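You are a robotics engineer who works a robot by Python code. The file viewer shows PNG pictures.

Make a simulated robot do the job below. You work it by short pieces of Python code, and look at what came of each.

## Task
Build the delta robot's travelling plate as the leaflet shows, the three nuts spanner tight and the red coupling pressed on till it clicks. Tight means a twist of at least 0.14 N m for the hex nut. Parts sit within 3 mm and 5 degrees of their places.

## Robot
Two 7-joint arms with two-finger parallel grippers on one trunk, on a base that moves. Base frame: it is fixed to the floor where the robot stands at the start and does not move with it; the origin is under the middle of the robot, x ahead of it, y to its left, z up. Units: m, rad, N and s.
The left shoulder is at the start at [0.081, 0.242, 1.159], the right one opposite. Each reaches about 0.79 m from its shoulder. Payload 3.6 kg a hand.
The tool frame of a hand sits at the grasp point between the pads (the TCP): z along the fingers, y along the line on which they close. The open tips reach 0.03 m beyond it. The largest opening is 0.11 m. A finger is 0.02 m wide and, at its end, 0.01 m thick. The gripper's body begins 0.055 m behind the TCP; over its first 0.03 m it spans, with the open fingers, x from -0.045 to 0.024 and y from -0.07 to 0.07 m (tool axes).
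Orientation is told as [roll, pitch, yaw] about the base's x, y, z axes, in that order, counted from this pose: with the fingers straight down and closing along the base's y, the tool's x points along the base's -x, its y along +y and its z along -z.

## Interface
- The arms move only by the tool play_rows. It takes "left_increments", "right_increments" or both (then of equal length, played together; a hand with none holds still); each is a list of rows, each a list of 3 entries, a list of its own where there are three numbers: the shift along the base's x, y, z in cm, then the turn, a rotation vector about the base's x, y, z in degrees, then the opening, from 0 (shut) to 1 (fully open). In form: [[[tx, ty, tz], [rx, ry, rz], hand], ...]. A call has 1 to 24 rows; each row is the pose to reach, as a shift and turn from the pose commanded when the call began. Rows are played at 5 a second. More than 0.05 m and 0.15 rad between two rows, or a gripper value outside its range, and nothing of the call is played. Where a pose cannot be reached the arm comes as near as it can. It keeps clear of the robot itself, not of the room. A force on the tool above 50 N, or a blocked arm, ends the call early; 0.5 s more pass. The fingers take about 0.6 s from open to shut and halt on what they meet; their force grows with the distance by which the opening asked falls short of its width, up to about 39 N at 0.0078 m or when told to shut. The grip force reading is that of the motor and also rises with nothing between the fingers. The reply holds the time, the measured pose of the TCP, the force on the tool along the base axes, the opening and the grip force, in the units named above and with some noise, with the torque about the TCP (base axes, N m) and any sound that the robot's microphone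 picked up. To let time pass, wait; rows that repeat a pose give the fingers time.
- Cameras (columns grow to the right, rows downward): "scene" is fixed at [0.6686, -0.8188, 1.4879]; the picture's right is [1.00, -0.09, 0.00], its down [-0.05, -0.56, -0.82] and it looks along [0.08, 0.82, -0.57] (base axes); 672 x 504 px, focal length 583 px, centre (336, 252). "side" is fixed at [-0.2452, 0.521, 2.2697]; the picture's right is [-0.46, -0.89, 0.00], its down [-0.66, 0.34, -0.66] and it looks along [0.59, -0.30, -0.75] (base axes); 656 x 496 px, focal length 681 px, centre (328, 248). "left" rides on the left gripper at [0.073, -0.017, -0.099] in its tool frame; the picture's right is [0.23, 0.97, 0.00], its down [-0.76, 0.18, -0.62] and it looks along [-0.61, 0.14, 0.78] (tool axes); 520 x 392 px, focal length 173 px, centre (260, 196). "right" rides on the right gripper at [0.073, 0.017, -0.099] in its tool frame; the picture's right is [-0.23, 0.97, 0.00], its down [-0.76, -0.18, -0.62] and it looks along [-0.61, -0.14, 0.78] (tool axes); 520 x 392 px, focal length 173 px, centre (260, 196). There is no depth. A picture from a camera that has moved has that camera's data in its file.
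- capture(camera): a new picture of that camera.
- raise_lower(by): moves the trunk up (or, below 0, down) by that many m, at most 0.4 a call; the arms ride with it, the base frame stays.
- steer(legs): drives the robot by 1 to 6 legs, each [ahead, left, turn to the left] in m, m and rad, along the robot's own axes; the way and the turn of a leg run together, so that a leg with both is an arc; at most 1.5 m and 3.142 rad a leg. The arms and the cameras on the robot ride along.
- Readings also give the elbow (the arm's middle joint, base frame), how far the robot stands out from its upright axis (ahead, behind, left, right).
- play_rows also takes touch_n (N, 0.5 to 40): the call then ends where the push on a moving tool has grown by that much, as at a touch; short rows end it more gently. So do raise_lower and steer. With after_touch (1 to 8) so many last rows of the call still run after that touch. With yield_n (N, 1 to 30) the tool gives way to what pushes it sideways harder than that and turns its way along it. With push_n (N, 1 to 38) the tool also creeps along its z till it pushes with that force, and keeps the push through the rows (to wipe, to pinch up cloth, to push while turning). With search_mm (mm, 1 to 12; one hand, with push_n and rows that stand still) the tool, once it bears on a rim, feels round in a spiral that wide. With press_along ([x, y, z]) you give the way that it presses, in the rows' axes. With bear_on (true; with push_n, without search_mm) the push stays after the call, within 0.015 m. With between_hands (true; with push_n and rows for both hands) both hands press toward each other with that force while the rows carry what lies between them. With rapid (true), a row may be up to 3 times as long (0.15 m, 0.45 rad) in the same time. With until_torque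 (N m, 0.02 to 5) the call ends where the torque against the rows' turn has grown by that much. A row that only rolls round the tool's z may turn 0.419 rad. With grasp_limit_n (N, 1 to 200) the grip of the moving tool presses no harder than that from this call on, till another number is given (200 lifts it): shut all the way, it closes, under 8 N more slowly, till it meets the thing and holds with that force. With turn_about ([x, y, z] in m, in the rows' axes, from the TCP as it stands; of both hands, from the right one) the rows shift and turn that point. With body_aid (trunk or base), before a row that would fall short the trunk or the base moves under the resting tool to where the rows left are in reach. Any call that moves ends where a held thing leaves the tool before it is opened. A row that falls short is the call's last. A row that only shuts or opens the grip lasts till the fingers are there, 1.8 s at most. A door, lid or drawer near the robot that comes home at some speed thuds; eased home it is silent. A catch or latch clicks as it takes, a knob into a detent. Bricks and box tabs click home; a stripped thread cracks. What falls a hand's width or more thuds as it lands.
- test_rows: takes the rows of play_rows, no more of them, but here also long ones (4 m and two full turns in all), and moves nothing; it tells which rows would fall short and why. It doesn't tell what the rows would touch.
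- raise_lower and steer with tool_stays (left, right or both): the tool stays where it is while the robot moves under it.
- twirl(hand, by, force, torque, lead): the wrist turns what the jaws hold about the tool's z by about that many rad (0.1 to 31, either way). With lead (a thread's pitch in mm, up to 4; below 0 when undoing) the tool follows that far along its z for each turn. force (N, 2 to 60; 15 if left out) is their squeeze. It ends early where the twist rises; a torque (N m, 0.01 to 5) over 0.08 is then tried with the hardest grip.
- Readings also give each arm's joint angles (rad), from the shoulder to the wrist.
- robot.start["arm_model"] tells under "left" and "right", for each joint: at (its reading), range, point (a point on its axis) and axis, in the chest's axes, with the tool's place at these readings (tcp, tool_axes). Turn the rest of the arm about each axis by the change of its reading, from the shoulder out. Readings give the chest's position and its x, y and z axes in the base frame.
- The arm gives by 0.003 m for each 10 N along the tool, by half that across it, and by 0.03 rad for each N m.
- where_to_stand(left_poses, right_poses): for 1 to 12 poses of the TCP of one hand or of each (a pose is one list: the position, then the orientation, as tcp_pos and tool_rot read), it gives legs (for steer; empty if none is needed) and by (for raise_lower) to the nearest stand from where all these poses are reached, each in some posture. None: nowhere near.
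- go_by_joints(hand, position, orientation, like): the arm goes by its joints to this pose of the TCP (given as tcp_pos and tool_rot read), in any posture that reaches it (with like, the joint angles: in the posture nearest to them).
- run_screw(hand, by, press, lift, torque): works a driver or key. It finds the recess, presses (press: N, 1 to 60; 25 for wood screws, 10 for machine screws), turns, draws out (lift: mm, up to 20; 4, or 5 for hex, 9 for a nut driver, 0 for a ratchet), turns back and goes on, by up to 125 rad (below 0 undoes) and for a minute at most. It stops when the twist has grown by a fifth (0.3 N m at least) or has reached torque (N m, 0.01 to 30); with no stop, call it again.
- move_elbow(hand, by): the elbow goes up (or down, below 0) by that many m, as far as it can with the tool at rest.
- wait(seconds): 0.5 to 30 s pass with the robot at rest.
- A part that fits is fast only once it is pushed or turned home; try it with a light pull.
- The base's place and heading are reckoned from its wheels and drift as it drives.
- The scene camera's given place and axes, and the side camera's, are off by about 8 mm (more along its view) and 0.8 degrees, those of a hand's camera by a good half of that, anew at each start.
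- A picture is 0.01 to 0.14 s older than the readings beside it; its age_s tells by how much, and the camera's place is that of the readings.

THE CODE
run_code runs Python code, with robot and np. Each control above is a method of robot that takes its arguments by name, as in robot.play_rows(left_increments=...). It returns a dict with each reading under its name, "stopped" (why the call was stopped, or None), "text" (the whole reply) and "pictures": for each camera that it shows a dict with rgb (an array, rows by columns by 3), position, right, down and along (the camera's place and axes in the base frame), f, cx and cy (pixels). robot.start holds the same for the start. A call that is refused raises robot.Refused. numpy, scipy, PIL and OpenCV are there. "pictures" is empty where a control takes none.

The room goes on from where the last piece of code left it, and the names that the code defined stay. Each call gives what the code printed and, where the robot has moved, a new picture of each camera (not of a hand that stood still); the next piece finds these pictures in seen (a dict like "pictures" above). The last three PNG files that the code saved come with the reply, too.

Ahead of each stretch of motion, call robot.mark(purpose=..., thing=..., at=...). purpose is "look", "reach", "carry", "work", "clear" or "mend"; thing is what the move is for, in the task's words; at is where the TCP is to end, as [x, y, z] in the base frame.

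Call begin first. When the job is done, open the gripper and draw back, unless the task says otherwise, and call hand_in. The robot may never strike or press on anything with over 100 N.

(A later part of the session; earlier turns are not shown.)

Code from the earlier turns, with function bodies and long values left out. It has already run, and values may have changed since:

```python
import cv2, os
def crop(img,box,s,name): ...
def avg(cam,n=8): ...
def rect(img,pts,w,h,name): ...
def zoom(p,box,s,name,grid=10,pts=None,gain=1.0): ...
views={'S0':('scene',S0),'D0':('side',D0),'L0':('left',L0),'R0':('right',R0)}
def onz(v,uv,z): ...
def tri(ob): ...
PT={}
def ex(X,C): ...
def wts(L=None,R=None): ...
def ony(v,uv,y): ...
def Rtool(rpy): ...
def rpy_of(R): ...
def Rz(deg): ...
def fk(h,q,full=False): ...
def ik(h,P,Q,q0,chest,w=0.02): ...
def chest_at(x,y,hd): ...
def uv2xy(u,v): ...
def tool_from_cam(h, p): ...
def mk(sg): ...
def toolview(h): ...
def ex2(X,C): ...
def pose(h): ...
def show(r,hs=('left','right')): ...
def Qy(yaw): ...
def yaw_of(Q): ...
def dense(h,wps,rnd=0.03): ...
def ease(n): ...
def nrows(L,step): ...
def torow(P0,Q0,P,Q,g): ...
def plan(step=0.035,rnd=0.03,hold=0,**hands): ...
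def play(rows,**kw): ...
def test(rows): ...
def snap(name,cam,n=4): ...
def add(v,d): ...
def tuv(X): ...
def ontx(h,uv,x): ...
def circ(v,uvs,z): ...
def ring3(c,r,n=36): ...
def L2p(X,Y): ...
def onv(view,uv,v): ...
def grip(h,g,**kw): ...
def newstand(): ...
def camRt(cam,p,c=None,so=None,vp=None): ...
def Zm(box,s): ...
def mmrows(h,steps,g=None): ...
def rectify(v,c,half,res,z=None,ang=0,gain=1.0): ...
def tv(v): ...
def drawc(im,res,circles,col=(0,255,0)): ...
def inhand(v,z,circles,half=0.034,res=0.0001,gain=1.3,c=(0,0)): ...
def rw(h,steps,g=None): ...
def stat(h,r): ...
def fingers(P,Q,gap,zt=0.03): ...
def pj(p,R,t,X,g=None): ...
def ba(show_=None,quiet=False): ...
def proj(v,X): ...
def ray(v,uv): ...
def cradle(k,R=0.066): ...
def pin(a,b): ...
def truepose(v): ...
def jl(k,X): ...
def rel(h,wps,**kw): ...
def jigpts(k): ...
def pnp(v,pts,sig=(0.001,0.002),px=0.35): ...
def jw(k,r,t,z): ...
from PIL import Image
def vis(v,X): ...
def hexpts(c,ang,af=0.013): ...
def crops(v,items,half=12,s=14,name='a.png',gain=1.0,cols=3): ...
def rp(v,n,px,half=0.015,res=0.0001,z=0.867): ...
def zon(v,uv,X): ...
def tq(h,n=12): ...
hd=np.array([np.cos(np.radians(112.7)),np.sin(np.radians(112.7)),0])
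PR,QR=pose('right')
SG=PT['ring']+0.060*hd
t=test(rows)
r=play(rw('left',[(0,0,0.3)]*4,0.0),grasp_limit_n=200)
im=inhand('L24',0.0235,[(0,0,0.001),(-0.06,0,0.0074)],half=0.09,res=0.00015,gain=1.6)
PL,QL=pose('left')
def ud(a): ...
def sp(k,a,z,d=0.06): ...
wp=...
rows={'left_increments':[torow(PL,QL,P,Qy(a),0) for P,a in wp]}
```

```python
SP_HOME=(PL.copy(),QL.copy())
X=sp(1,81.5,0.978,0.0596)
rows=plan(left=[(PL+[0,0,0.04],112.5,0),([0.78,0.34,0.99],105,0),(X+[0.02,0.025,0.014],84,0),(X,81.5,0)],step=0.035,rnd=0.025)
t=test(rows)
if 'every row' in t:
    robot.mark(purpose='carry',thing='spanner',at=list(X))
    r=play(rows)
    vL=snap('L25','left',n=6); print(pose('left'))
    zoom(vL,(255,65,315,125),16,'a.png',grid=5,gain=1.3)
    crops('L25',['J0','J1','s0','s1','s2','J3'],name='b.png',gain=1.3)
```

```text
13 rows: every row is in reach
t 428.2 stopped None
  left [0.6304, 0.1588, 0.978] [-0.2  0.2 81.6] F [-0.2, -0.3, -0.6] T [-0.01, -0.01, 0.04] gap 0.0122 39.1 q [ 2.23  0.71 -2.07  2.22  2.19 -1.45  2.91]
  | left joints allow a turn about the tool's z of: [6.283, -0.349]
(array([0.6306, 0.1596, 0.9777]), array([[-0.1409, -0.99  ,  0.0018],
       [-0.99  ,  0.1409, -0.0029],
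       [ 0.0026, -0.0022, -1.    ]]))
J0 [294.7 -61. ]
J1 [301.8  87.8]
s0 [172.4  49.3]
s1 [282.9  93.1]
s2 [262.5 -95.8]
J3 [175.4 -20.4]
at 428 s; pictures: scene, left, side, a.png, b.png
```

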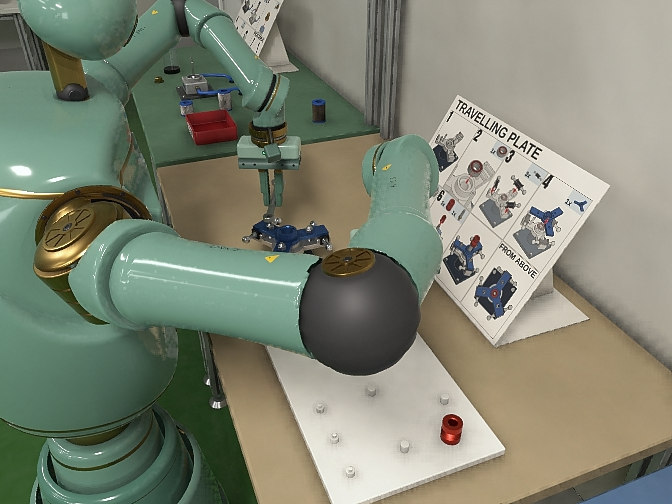

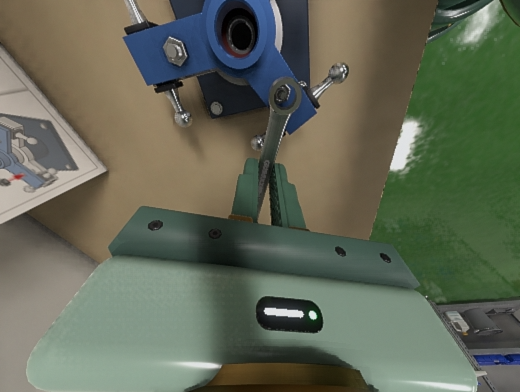

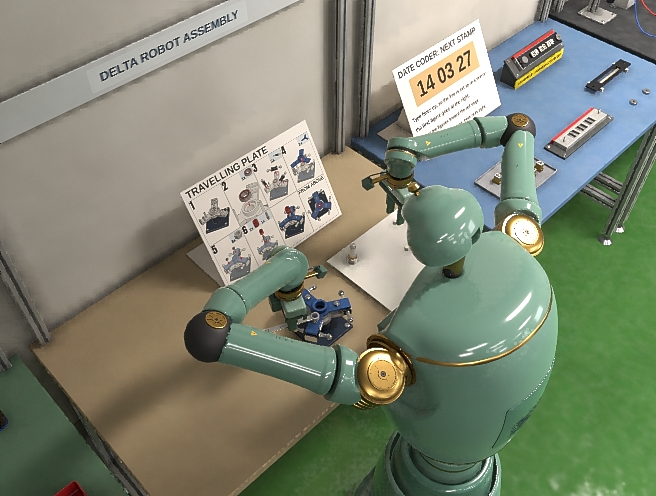

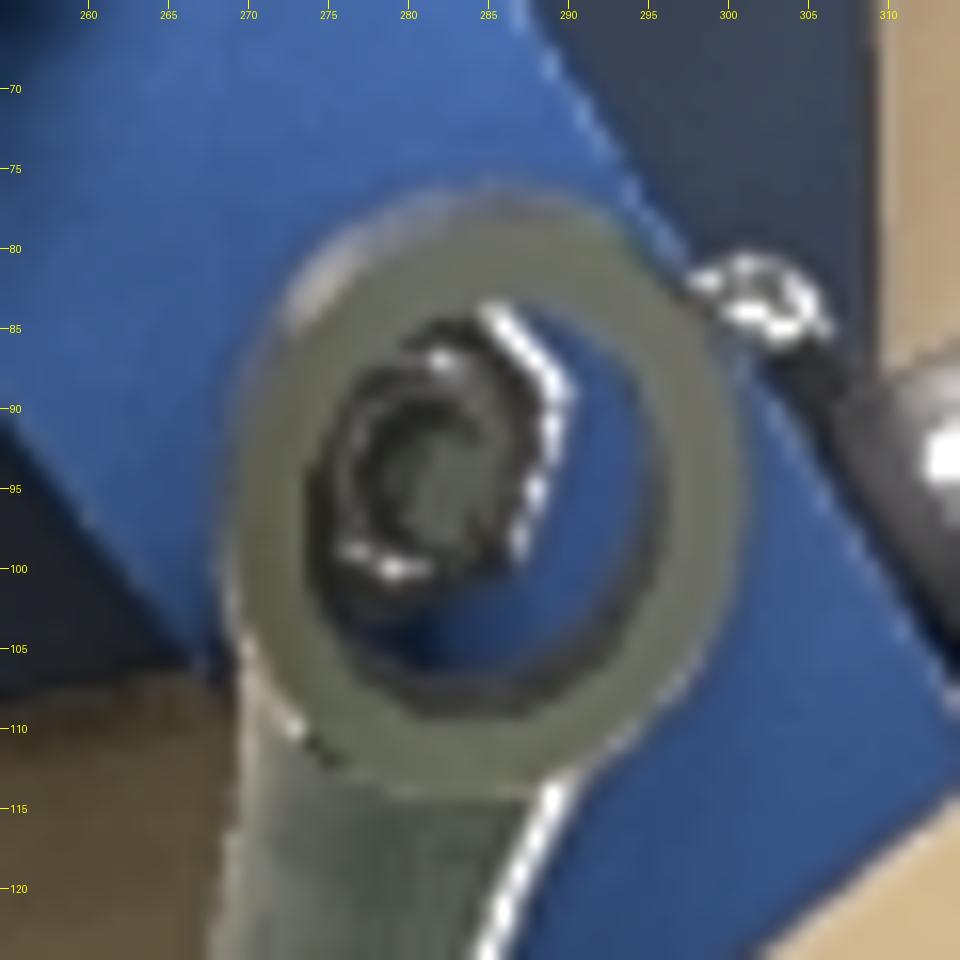

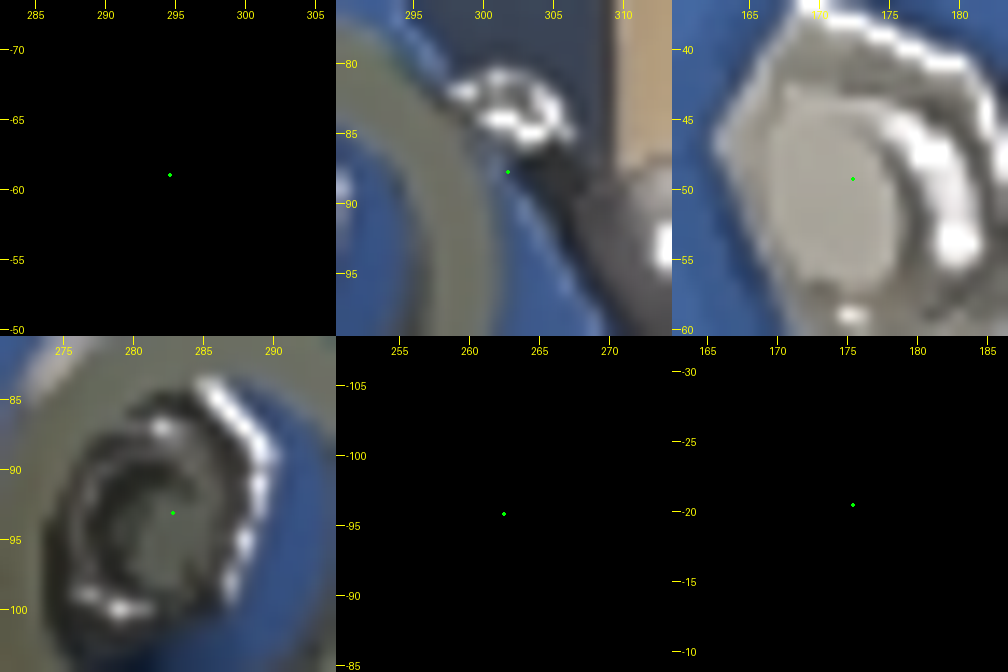

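```python
def trect(v,c,half=0.014,res=0.00005,gain=1.3):
    # tool-frame rectified view: up = +x tool, right = +y tool
    n=int(2*half/res); a=(np.arange(n)-n/2+.5)*res; gy,gx=np.meshgrid(a,-a)
    uv=proj(tv(v),np.array(c)+np.stack([gx,gy,0*gx],-1)); img=views[v][1]['rgb']
    o=cv2.remap(img,uv[...,0].astype(np.float32),uv[...,1].astype(np.float32),cv2.INTER_CUBIC)
    return np.clip(o*gain,0,255).astype(np.uint8)
def dots(im,pts,res=0.00005,col=(0,255,0)):
    n=im.shape[0]; im=im.copy()
    for x,y in pts: cv2.circle(im,(int(round(n/2-.5+y/res)),int(round(n/2-.5-x/res))),1,col,-1)
    return im
def cpts(r,n=48): return [(r*np.cos(a),r*np.sin(a)) for a in np.linspace(0,2*np.pi,n,endpoint=False)]
def hpts(R=0.0075,a0=0):
    V=[R*np.array([np.cos(np.radians(a0+60*i)),np.sin(np.radians(a0+60*i))]) for i in range(7)]
    return [tuple(V[i]+(V[i+1]-V[i])*t) for i in range(6) for t in np.linspace(0,1,6,endpoint=False)]
RING=np.array([0.0596,0.0003,0.0233])
def ringview(v,name='a.png',gain=1.4,zn=None):
    P,Q=truepose(v); zn=P[2]-0.936 if zn is None else zn
    a=dots(trect(v,RING,gain=gain),cpts(0.0105)+cpts(0.0073))
    b=dots(trect(v,[RING[0],RING[1],zn],gain=gain),hpts()+cpts(0.0043))
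    c=trect(v,[RING[0],RING[1],zn],gain=gain*1.3); d=dots(trect(v,[RING[0],RING[1],zn-0.006],gain=gain*1.3),cpts(0.0033))
    Image.fromarray(np.vstack([np.hstack([a,b]),np.hstack([c,d])])).save(name); print('nut top at tool z',round(zn,4))
ringview('L25')
```

```text
nut top at tool z 0.0417
at 428 s; pictures: a.png
```

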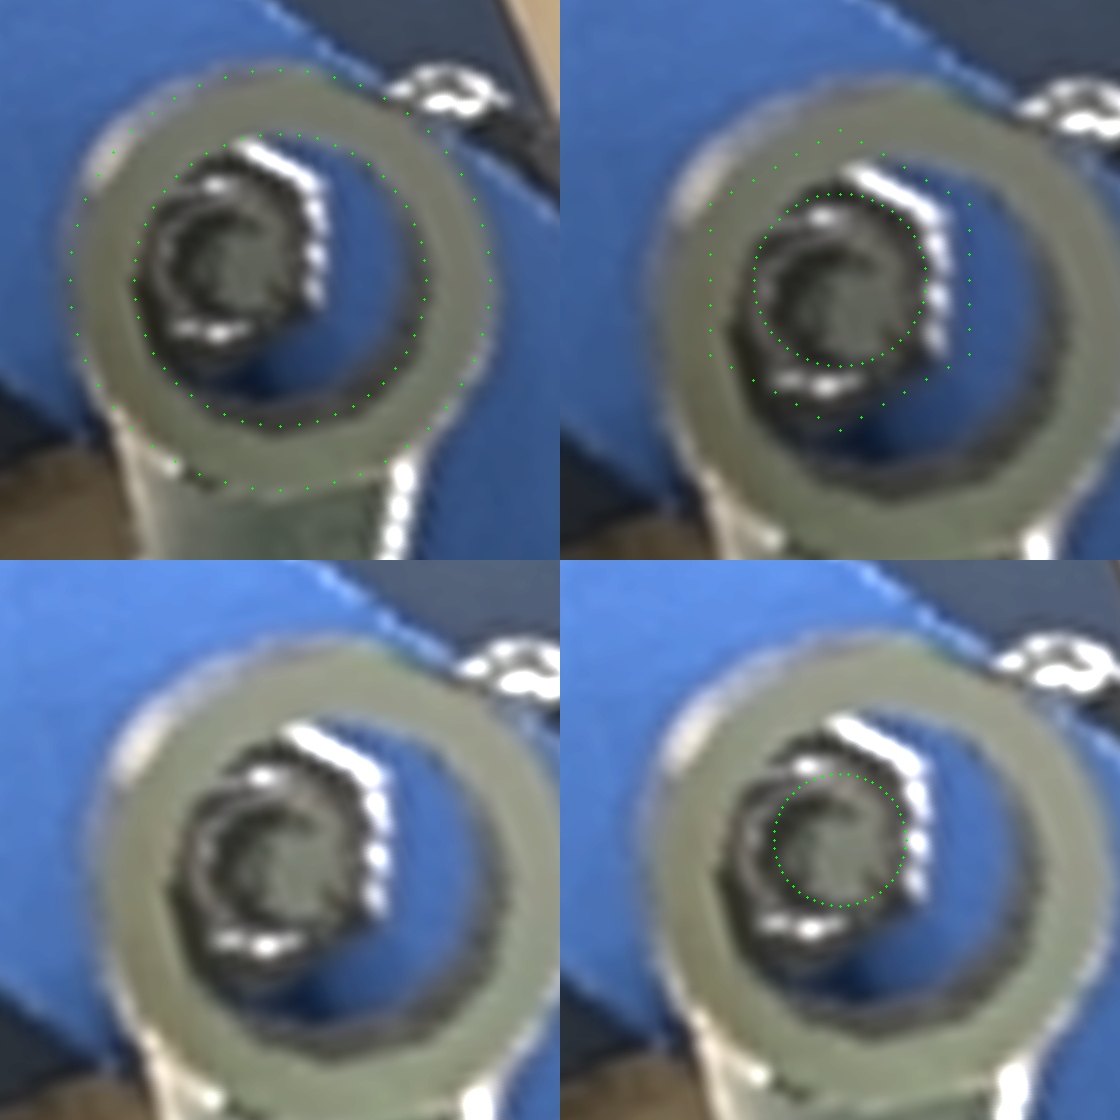

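```python
robot.mark(purpose='carry',thing='spanner',at=list(sp(1,81.5,0.961)))
r=play(rw('left',[(0.3,0.2,-4),(0.6,0.35,-8),(0.65,0.4,-9.5)]))
vL=snap('L26','left',n=6); print(pose('left')); ringview('L26')
```

```text
t 429.1 stopped None
  left [0.6297, 0.1592, 0.9681] [-0.2  0.1 81.7] F [0.2, -0.7, -0.1] T [-0.02, 0.01, -0.01] gap 0.0122 39.2 q [ 2.21  0.71 -2.08  2.22  2.15 -1.44  2.92]
  | left joints allow a turn about the tool's z of: [6.283, -0.349]
(array([0.631 , 0.1594, 0.9679]), array([[-0.1415, -0.9899,  0.0024],
       [-0.9899,  0.1415, -0.0035],
       [ 0.0031, -0.0029, -1.    ]]))
nut top at tool z 0.0319
at 429 s; pictures: scene, left, side, a.png
```

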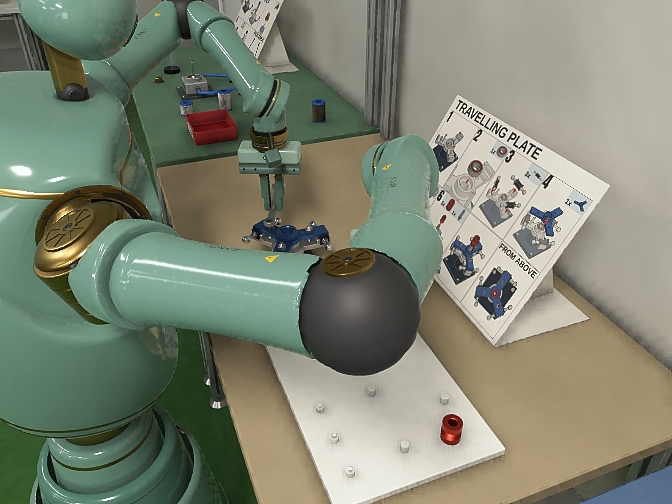

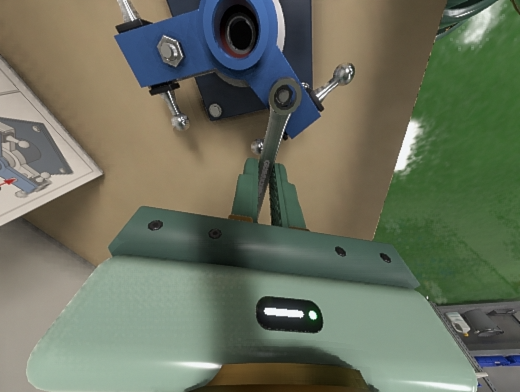

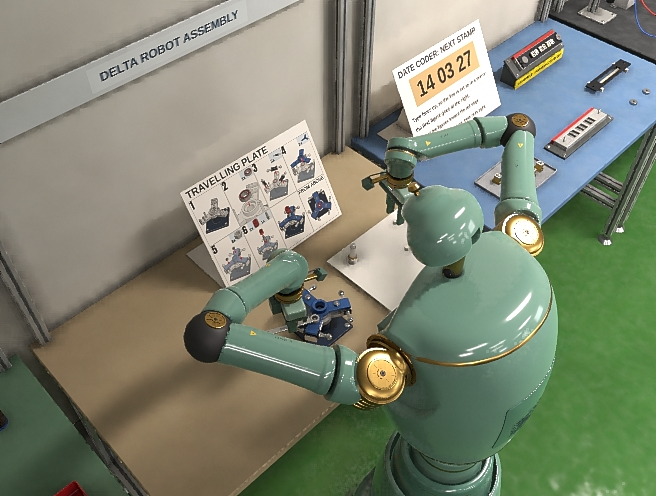

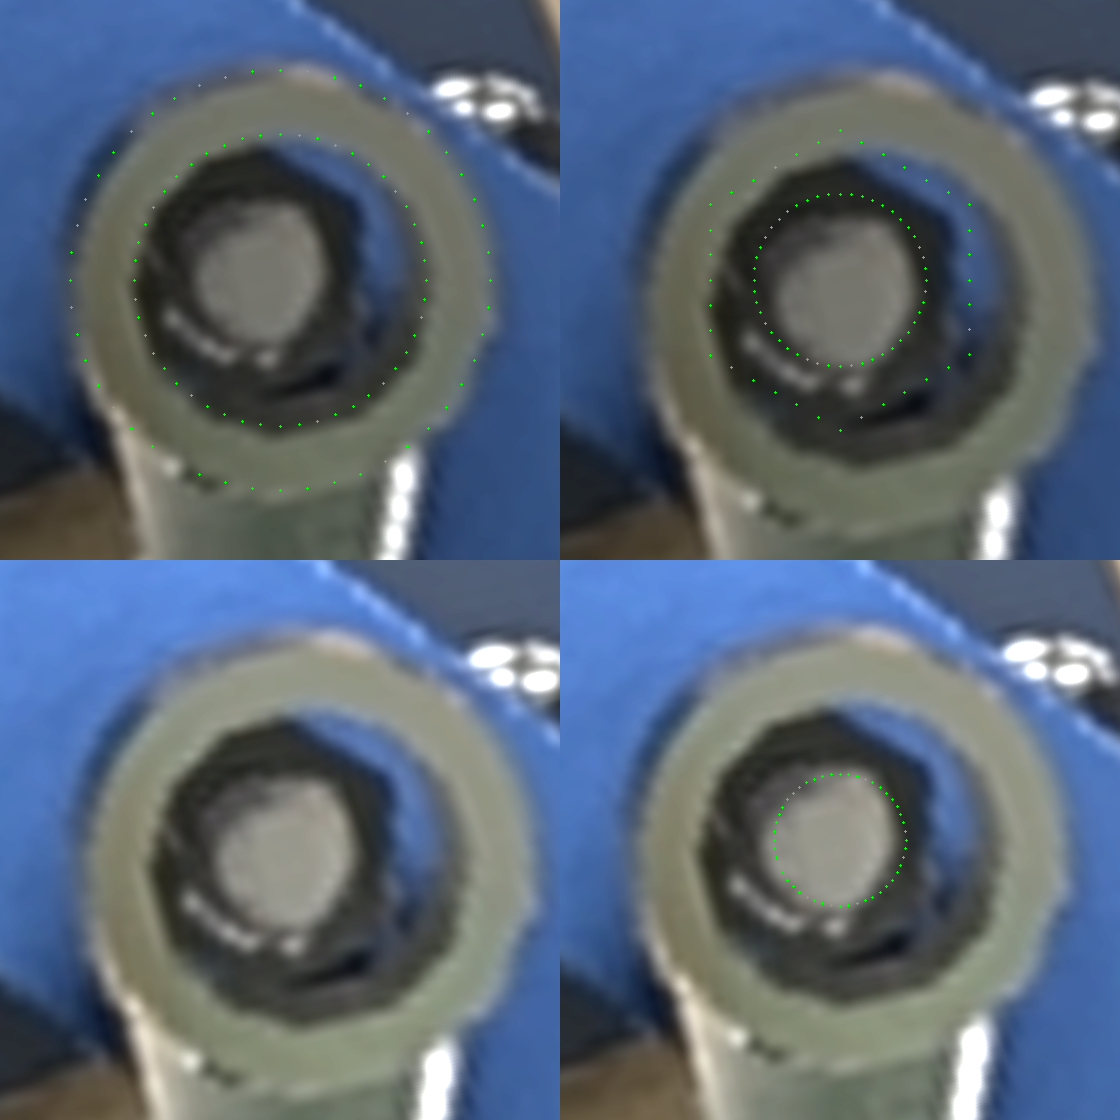

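```python
r=play(rw('left',[(0.55,0.25,-0.6)]+[(0.55,0.25,-z) for z in (1.3,2,2.7,3.5,4.5,5.5,6.3,7.0)]),touch_n=2)
vL=snap('L27','left',n=6); print(pose('left')); ringview('L27')
vS=snap('S10','scene',n=6); zoom(vS,(235,185,345,275),10,'b.png',gain=1.3)
```

```text
t 431.1 stopped stopped in row 7 (left hand): the force on the tool changed by as much as was asked; the commanded pose now lies on the row's line, as far along as the tool got
  left [0.6326, 0.1586, 0.9648] [-0.1  0.2 81.6] F [-0.1, 0.5, -1.0] T [-0.04, 0.02, -0.02] gap 0.0122 38.7 q [ 2.2   0.7  -2.08  2.22  2.14 -1.43  2.91]
  | left joints allow a turn about the tool's z of: [6.283, -0.349]
  | stopped in row 7 (left hand): the force on the tool changed by as much as was asked; the commanded pose now lies on the row's line, as far along as the tool got
(array([0.6326, 0.1596, 0.9648]), array([[-0.1432, -0.9897,  0.0021],
       [-0.9897,  0.1432, -0.0026],
       [ 0.0023, -0.0025, -1.    ]]))
nut top at tool z 0.0288
at 431 s; pictures: scene, left, side, a.png, b.png
```

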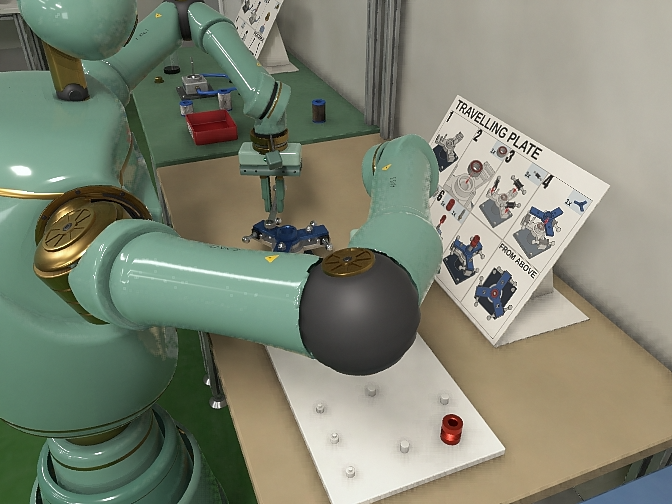

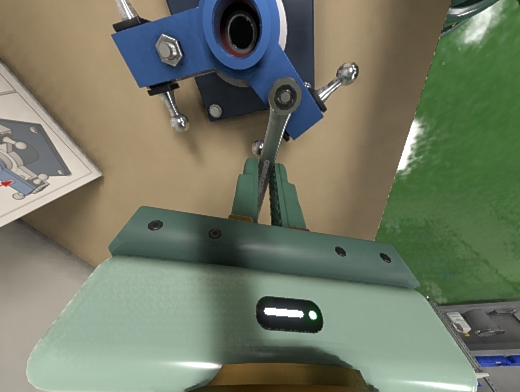

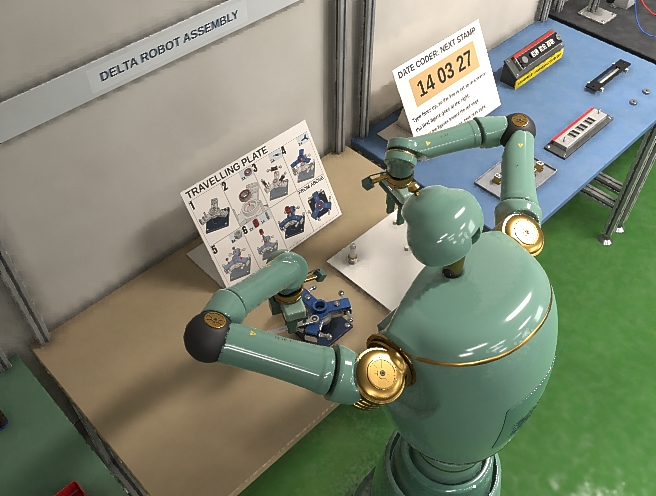

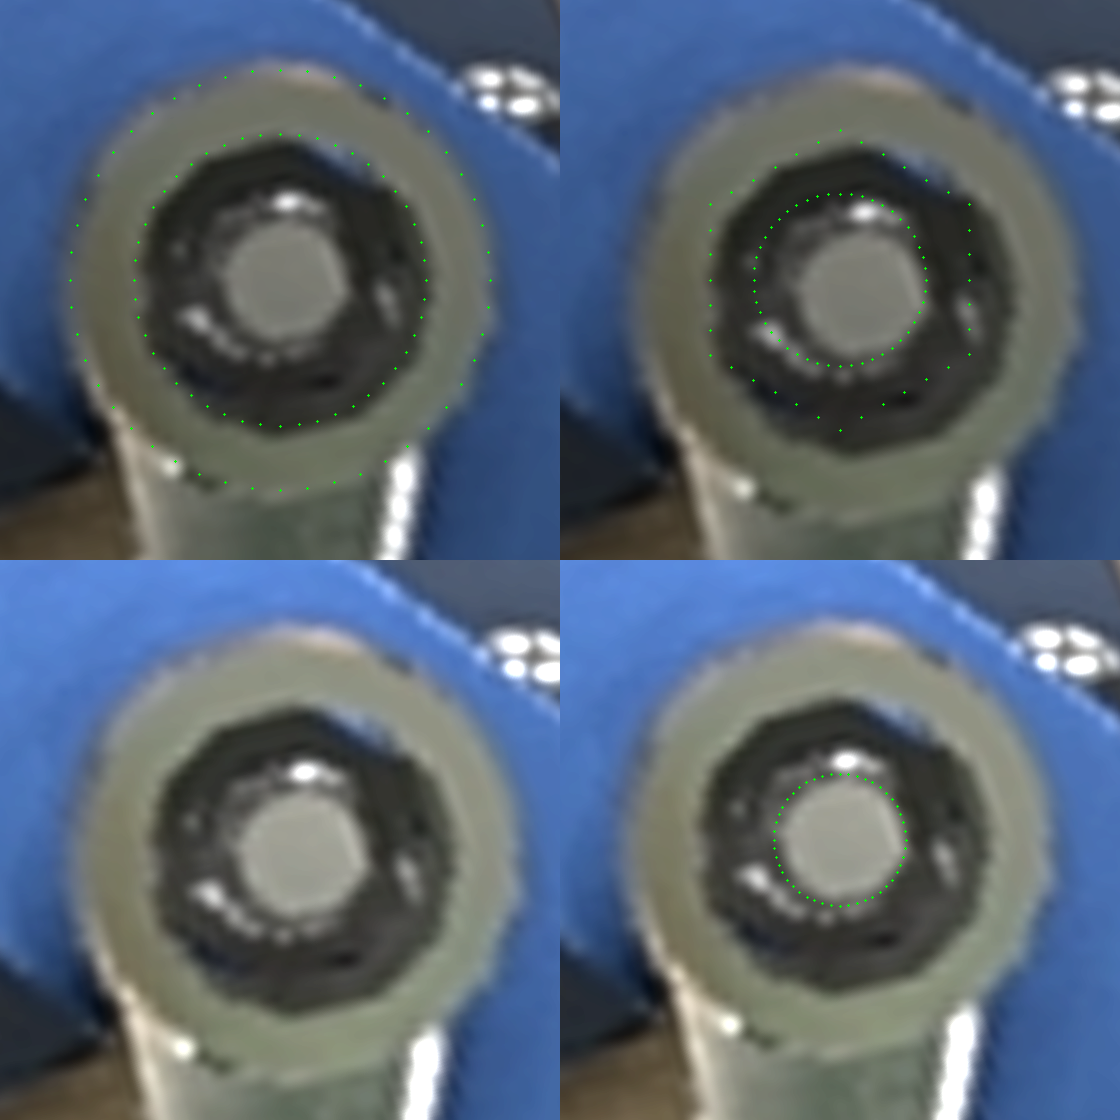

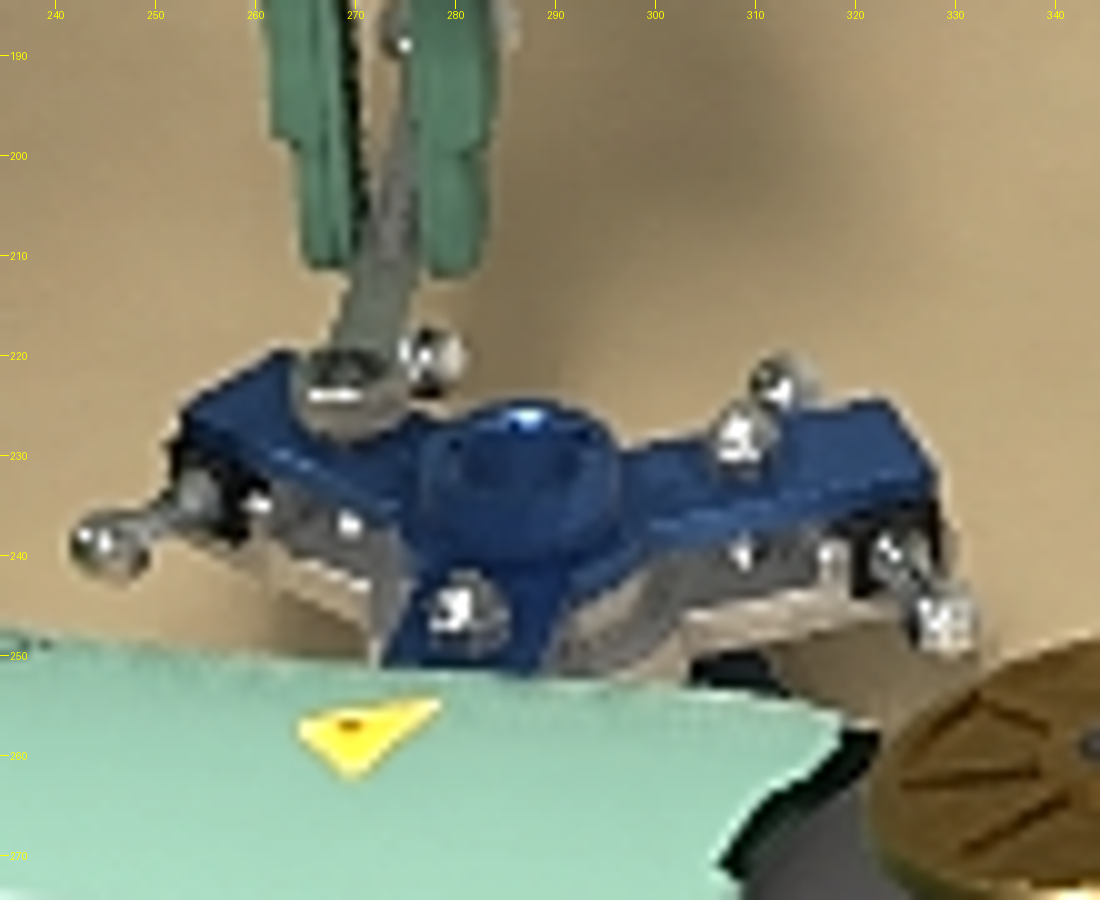

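```python
robot.mark(purpose='work',thing='spanner',at=list(sp(1,81.5,0.961)))
r=play(rw('left',[(0,0,0)]*6),push_n=3); print(r.get('left_mean force'))
vL=snap('L28','left',n=6); print(pose('left')); ringview('L28')
c=robot.capture(camera='left'); print([k for k in c.keys()])
```

```text
t 432.4 stopped None
  left [0.6325, 0.1597, 0.9605] [-0.1  0.3 81.4] F [-1.3, 0.1, 0.8] T [-0.1, 0.0, -0.08] gap 0.0122 39.2 q [ 2.18  0.7  -2.08  2.22  2.12 -1.42  2.91]
  | left joints allow a turn about the tool's z of: [6.283, -0.349]
[-0.66, 1.06, -0.22]
(array([0.6322, 0.1605, 0.9597]), array([[-0.1442, -0.9895,  0.0014],
       [-0.9895,  0.1442, -0.0052],
       [ 0.0049, -0.0022, -1.    ]]))
nut top at tool z 0.0237
['stopped', 'text', 'taken', 'pictures']
at 432 s; pictures: scene, left, side, a.png
```

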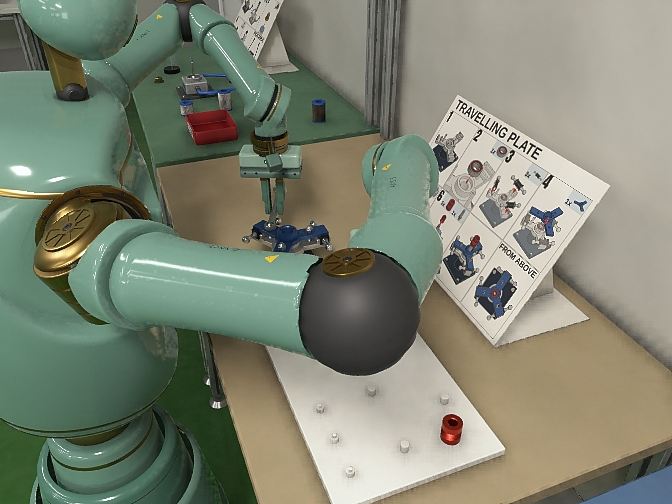

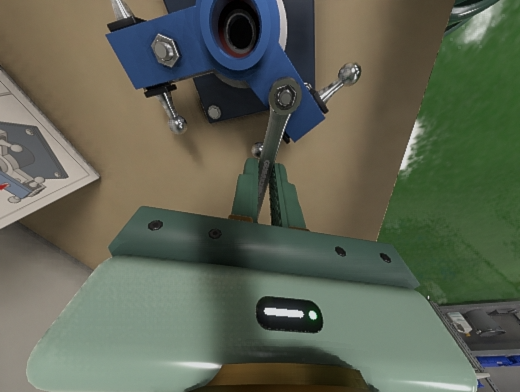

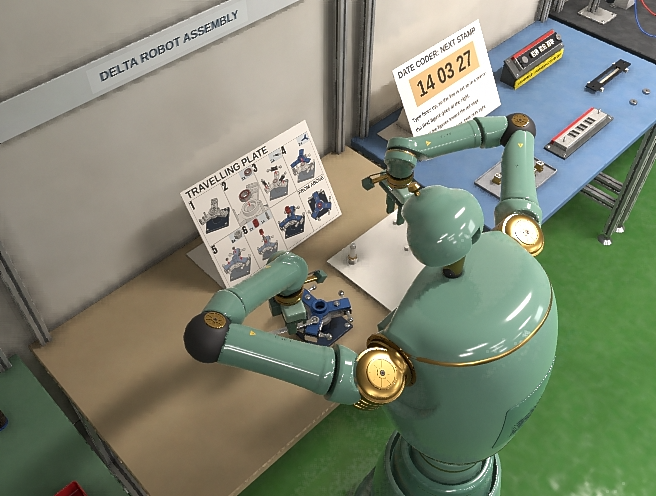

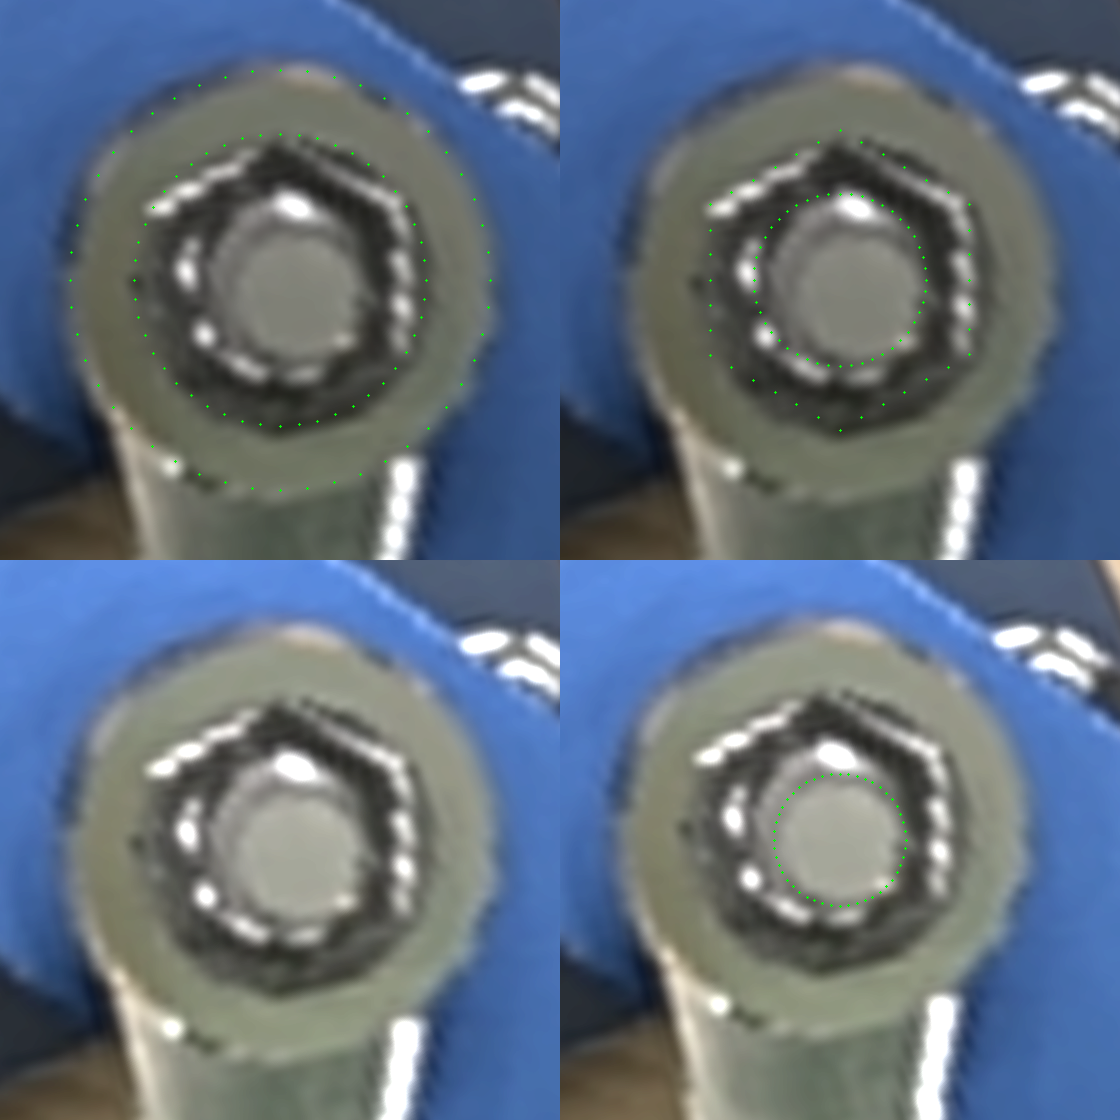

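```python
def nuttorque(r,Q,h='left'):
    rr=-(Q@RING); T=r[h+'_ft_torque']; F=r[h+'_contact_force']; Fm=r.get(h+'_mean force',F)
    a=T[2]+rr[0]*F[1]-rr[1]*F[0]; b=T[2]+rr[0]*Fm[1]-rr[1]*Fm[0]
    print('   twist about nut: inst %.3f  with mean F %.3f  (Tz %.2f, Fm %s)'%(a,b,T[2],Fm)); return b
def swing(angs,hold=3,dz=0,**kw):
    P,Q=pose('left'); ta=Q@RING
    steps=[(0,0,dz*a/angs[-1],0,0,-a) for a in angs]; steps+=[steps[-1]]*hold
    r=play(rw('left',steps),turn_about=[float(x) for x in ta],**kw)
    P,Q=pose('left'); print('   yaw',round(yaw_of(Q),2),'ring at',np.round(P+Q@RING,4)); nuttorque(r,Q); return r
robot.mark(purpose='work',thing='nut',at=list(sp(1,70,0.9605)))
r=swing(np.arange(1,11)*0.7,dz=0.2,touch_n=5,until_torque=0.3)
vL=snap('L29','left',n=6); ringview('L29')
```

```text
t 435.2 stopped None
  left [0.6393, 0.1578, 0.96] [ 0.2  0.  74.3] F [-0.5, 2.7, -0.2] T [-0.03, 0.03, -0.06] gap 0.0122 38.6 q [ 2.16  0.69 -2.06  2.18  2.14 -1.44  2.79]
  | left joints allow a turn about the tool's z of: [6.283, -0.524]
   yaw 74.51 ring at [0.6234 0.1005 0.9364]
   twist about nut: inst 0.013  with mean F 0.035  (Tz -0.06, Fm [-0.97, 2.41, 0.29])
nut top at tool z 0.0236
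at 435 s; pictures: scene, left, side, a.png
```

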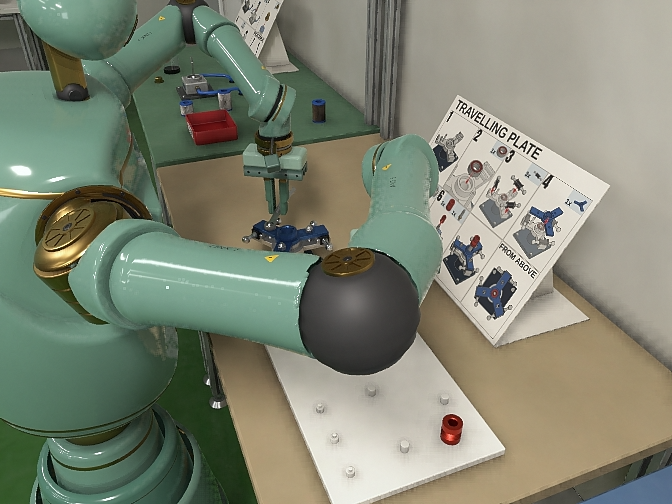

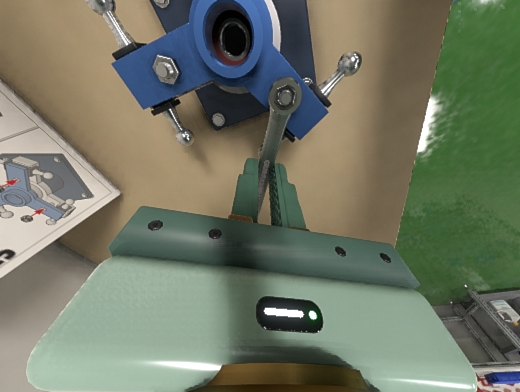

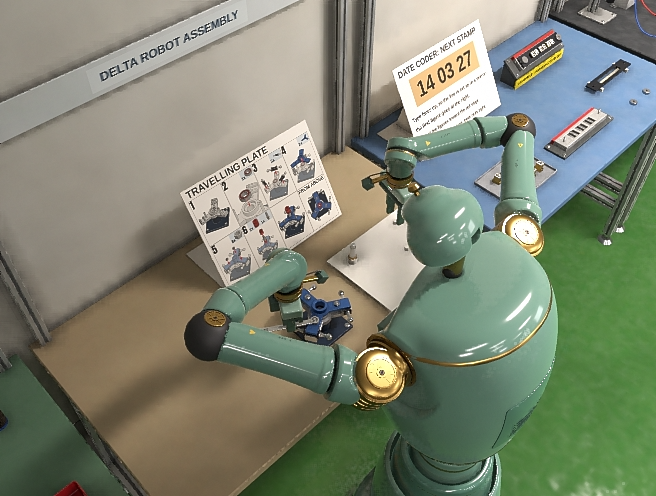

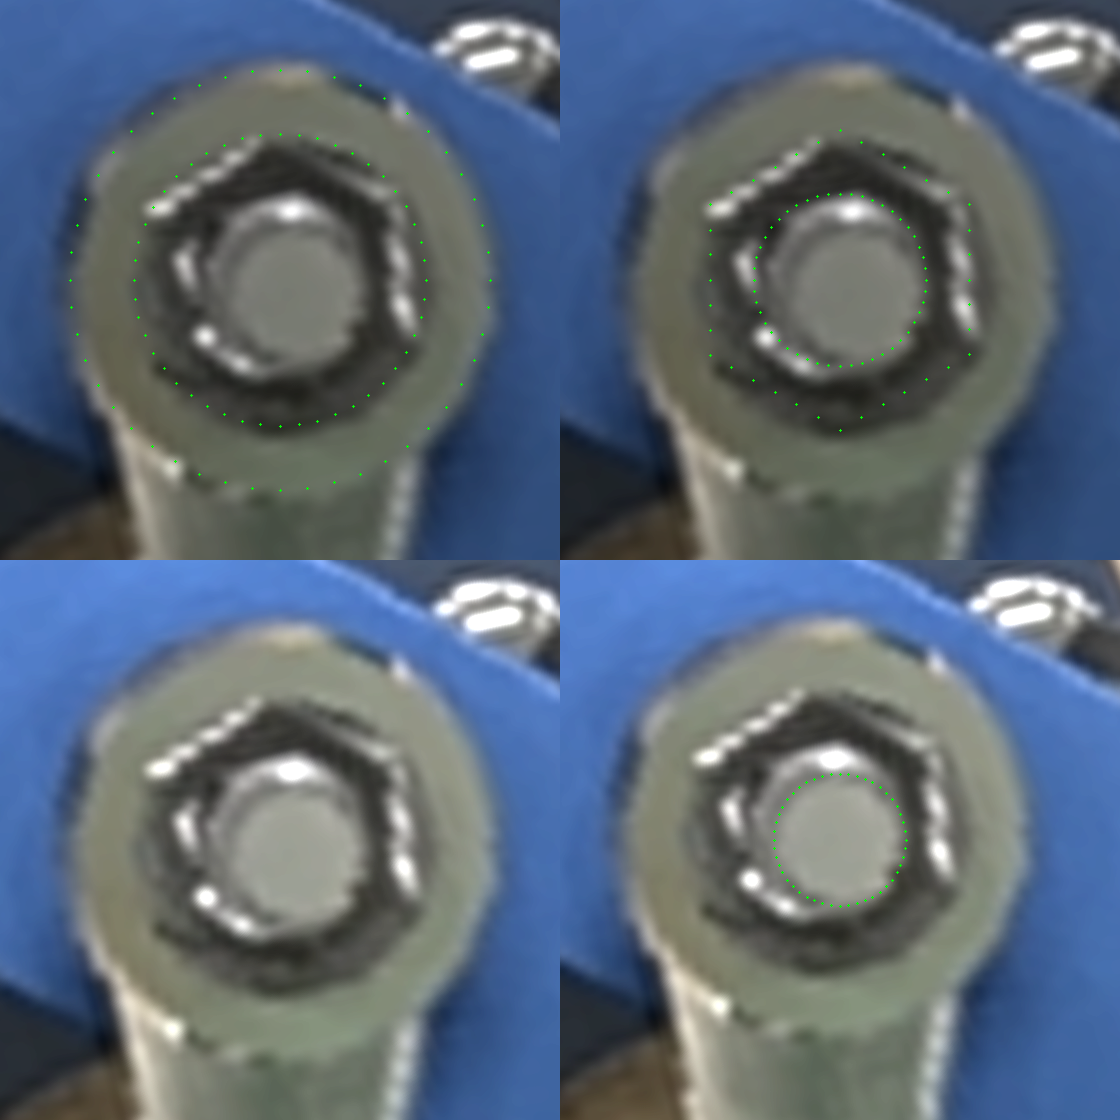

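```python
r=swing(np.arange(1,13)*0.75,touch_n=5,until_torque=0.3)
vL=snap('L30','left',n=6); ringview('L30')
```

```text
t 438.4 stopped None
  left [0.6482, 0.1534, 0.9603] [-0.1  0.4 65.5] F [-1.7, 2.4, 1.1] T [-0.01, 0.03, -0.05] gap 0.0122 39.2 q [ 2.13  0.68 -2.03  2.15  2.14 -1.46  2.63]
  | left joints allow a turn about the tool's z of: [6.283, -0.698]
   yaw 65.8 ring at [0.6236 0.1021 0.9365]
   twist about nut: inst 0.102  with mean F 0.084  (Tz -0.05, Fm [-1.06, 3.1, 1.03])
nut top at tool z 0.0234
at 438 s; pictures: scene, left, side, a.png
```

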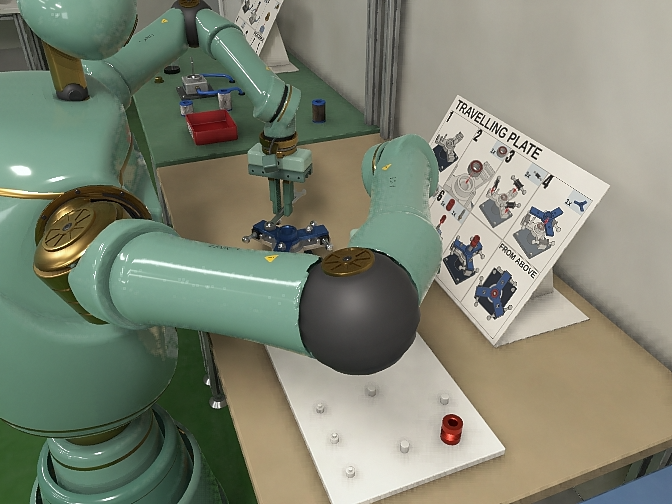

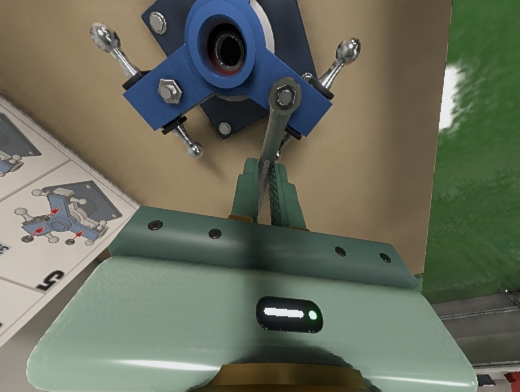

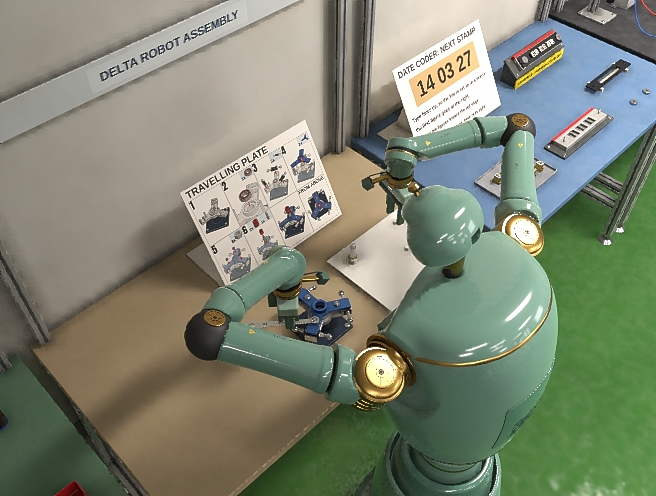

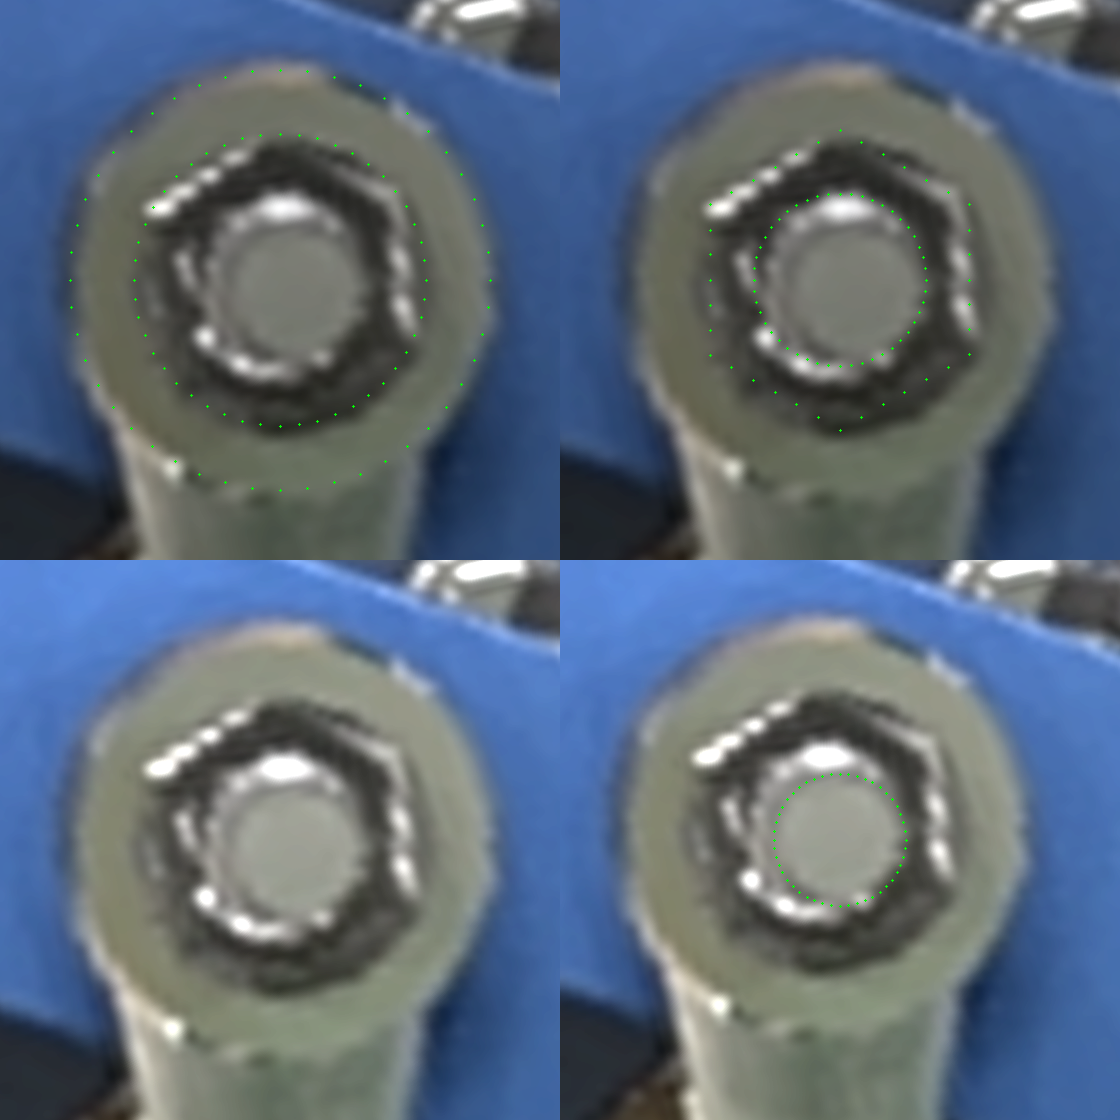

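```python
r=swing(np.arange(1,13)*1.5,touch_n=6,until_torque=0.3)
vL=snap('L31','left',n=6); ringview('L31')
```

```text
t 442.1 stopped None
  left [0.6629, 0.1442, 0.9597] [-0.2  0.4 47.6] F [0.7, 2.2, 0.9] T [-0.01, -0.01, 0.08] gap 0.0122 39.1 q [ 2.08  0.63 -1.96  2.09  2.15 -1.51  2.34]
  | left joints allow a turn about the tool's z of: [6.109, -1.047]
   yaw 47.75 ring at [0.6233 0.1008 0.9357]
   twist about nut: inst 0.138  with mean F 0.172  (Tz 0.08, Fm [0.37, 2.69, 1.63])
nut top at tool z 0.0226
at 442 s; pictures: scene, left, side, a.png
```

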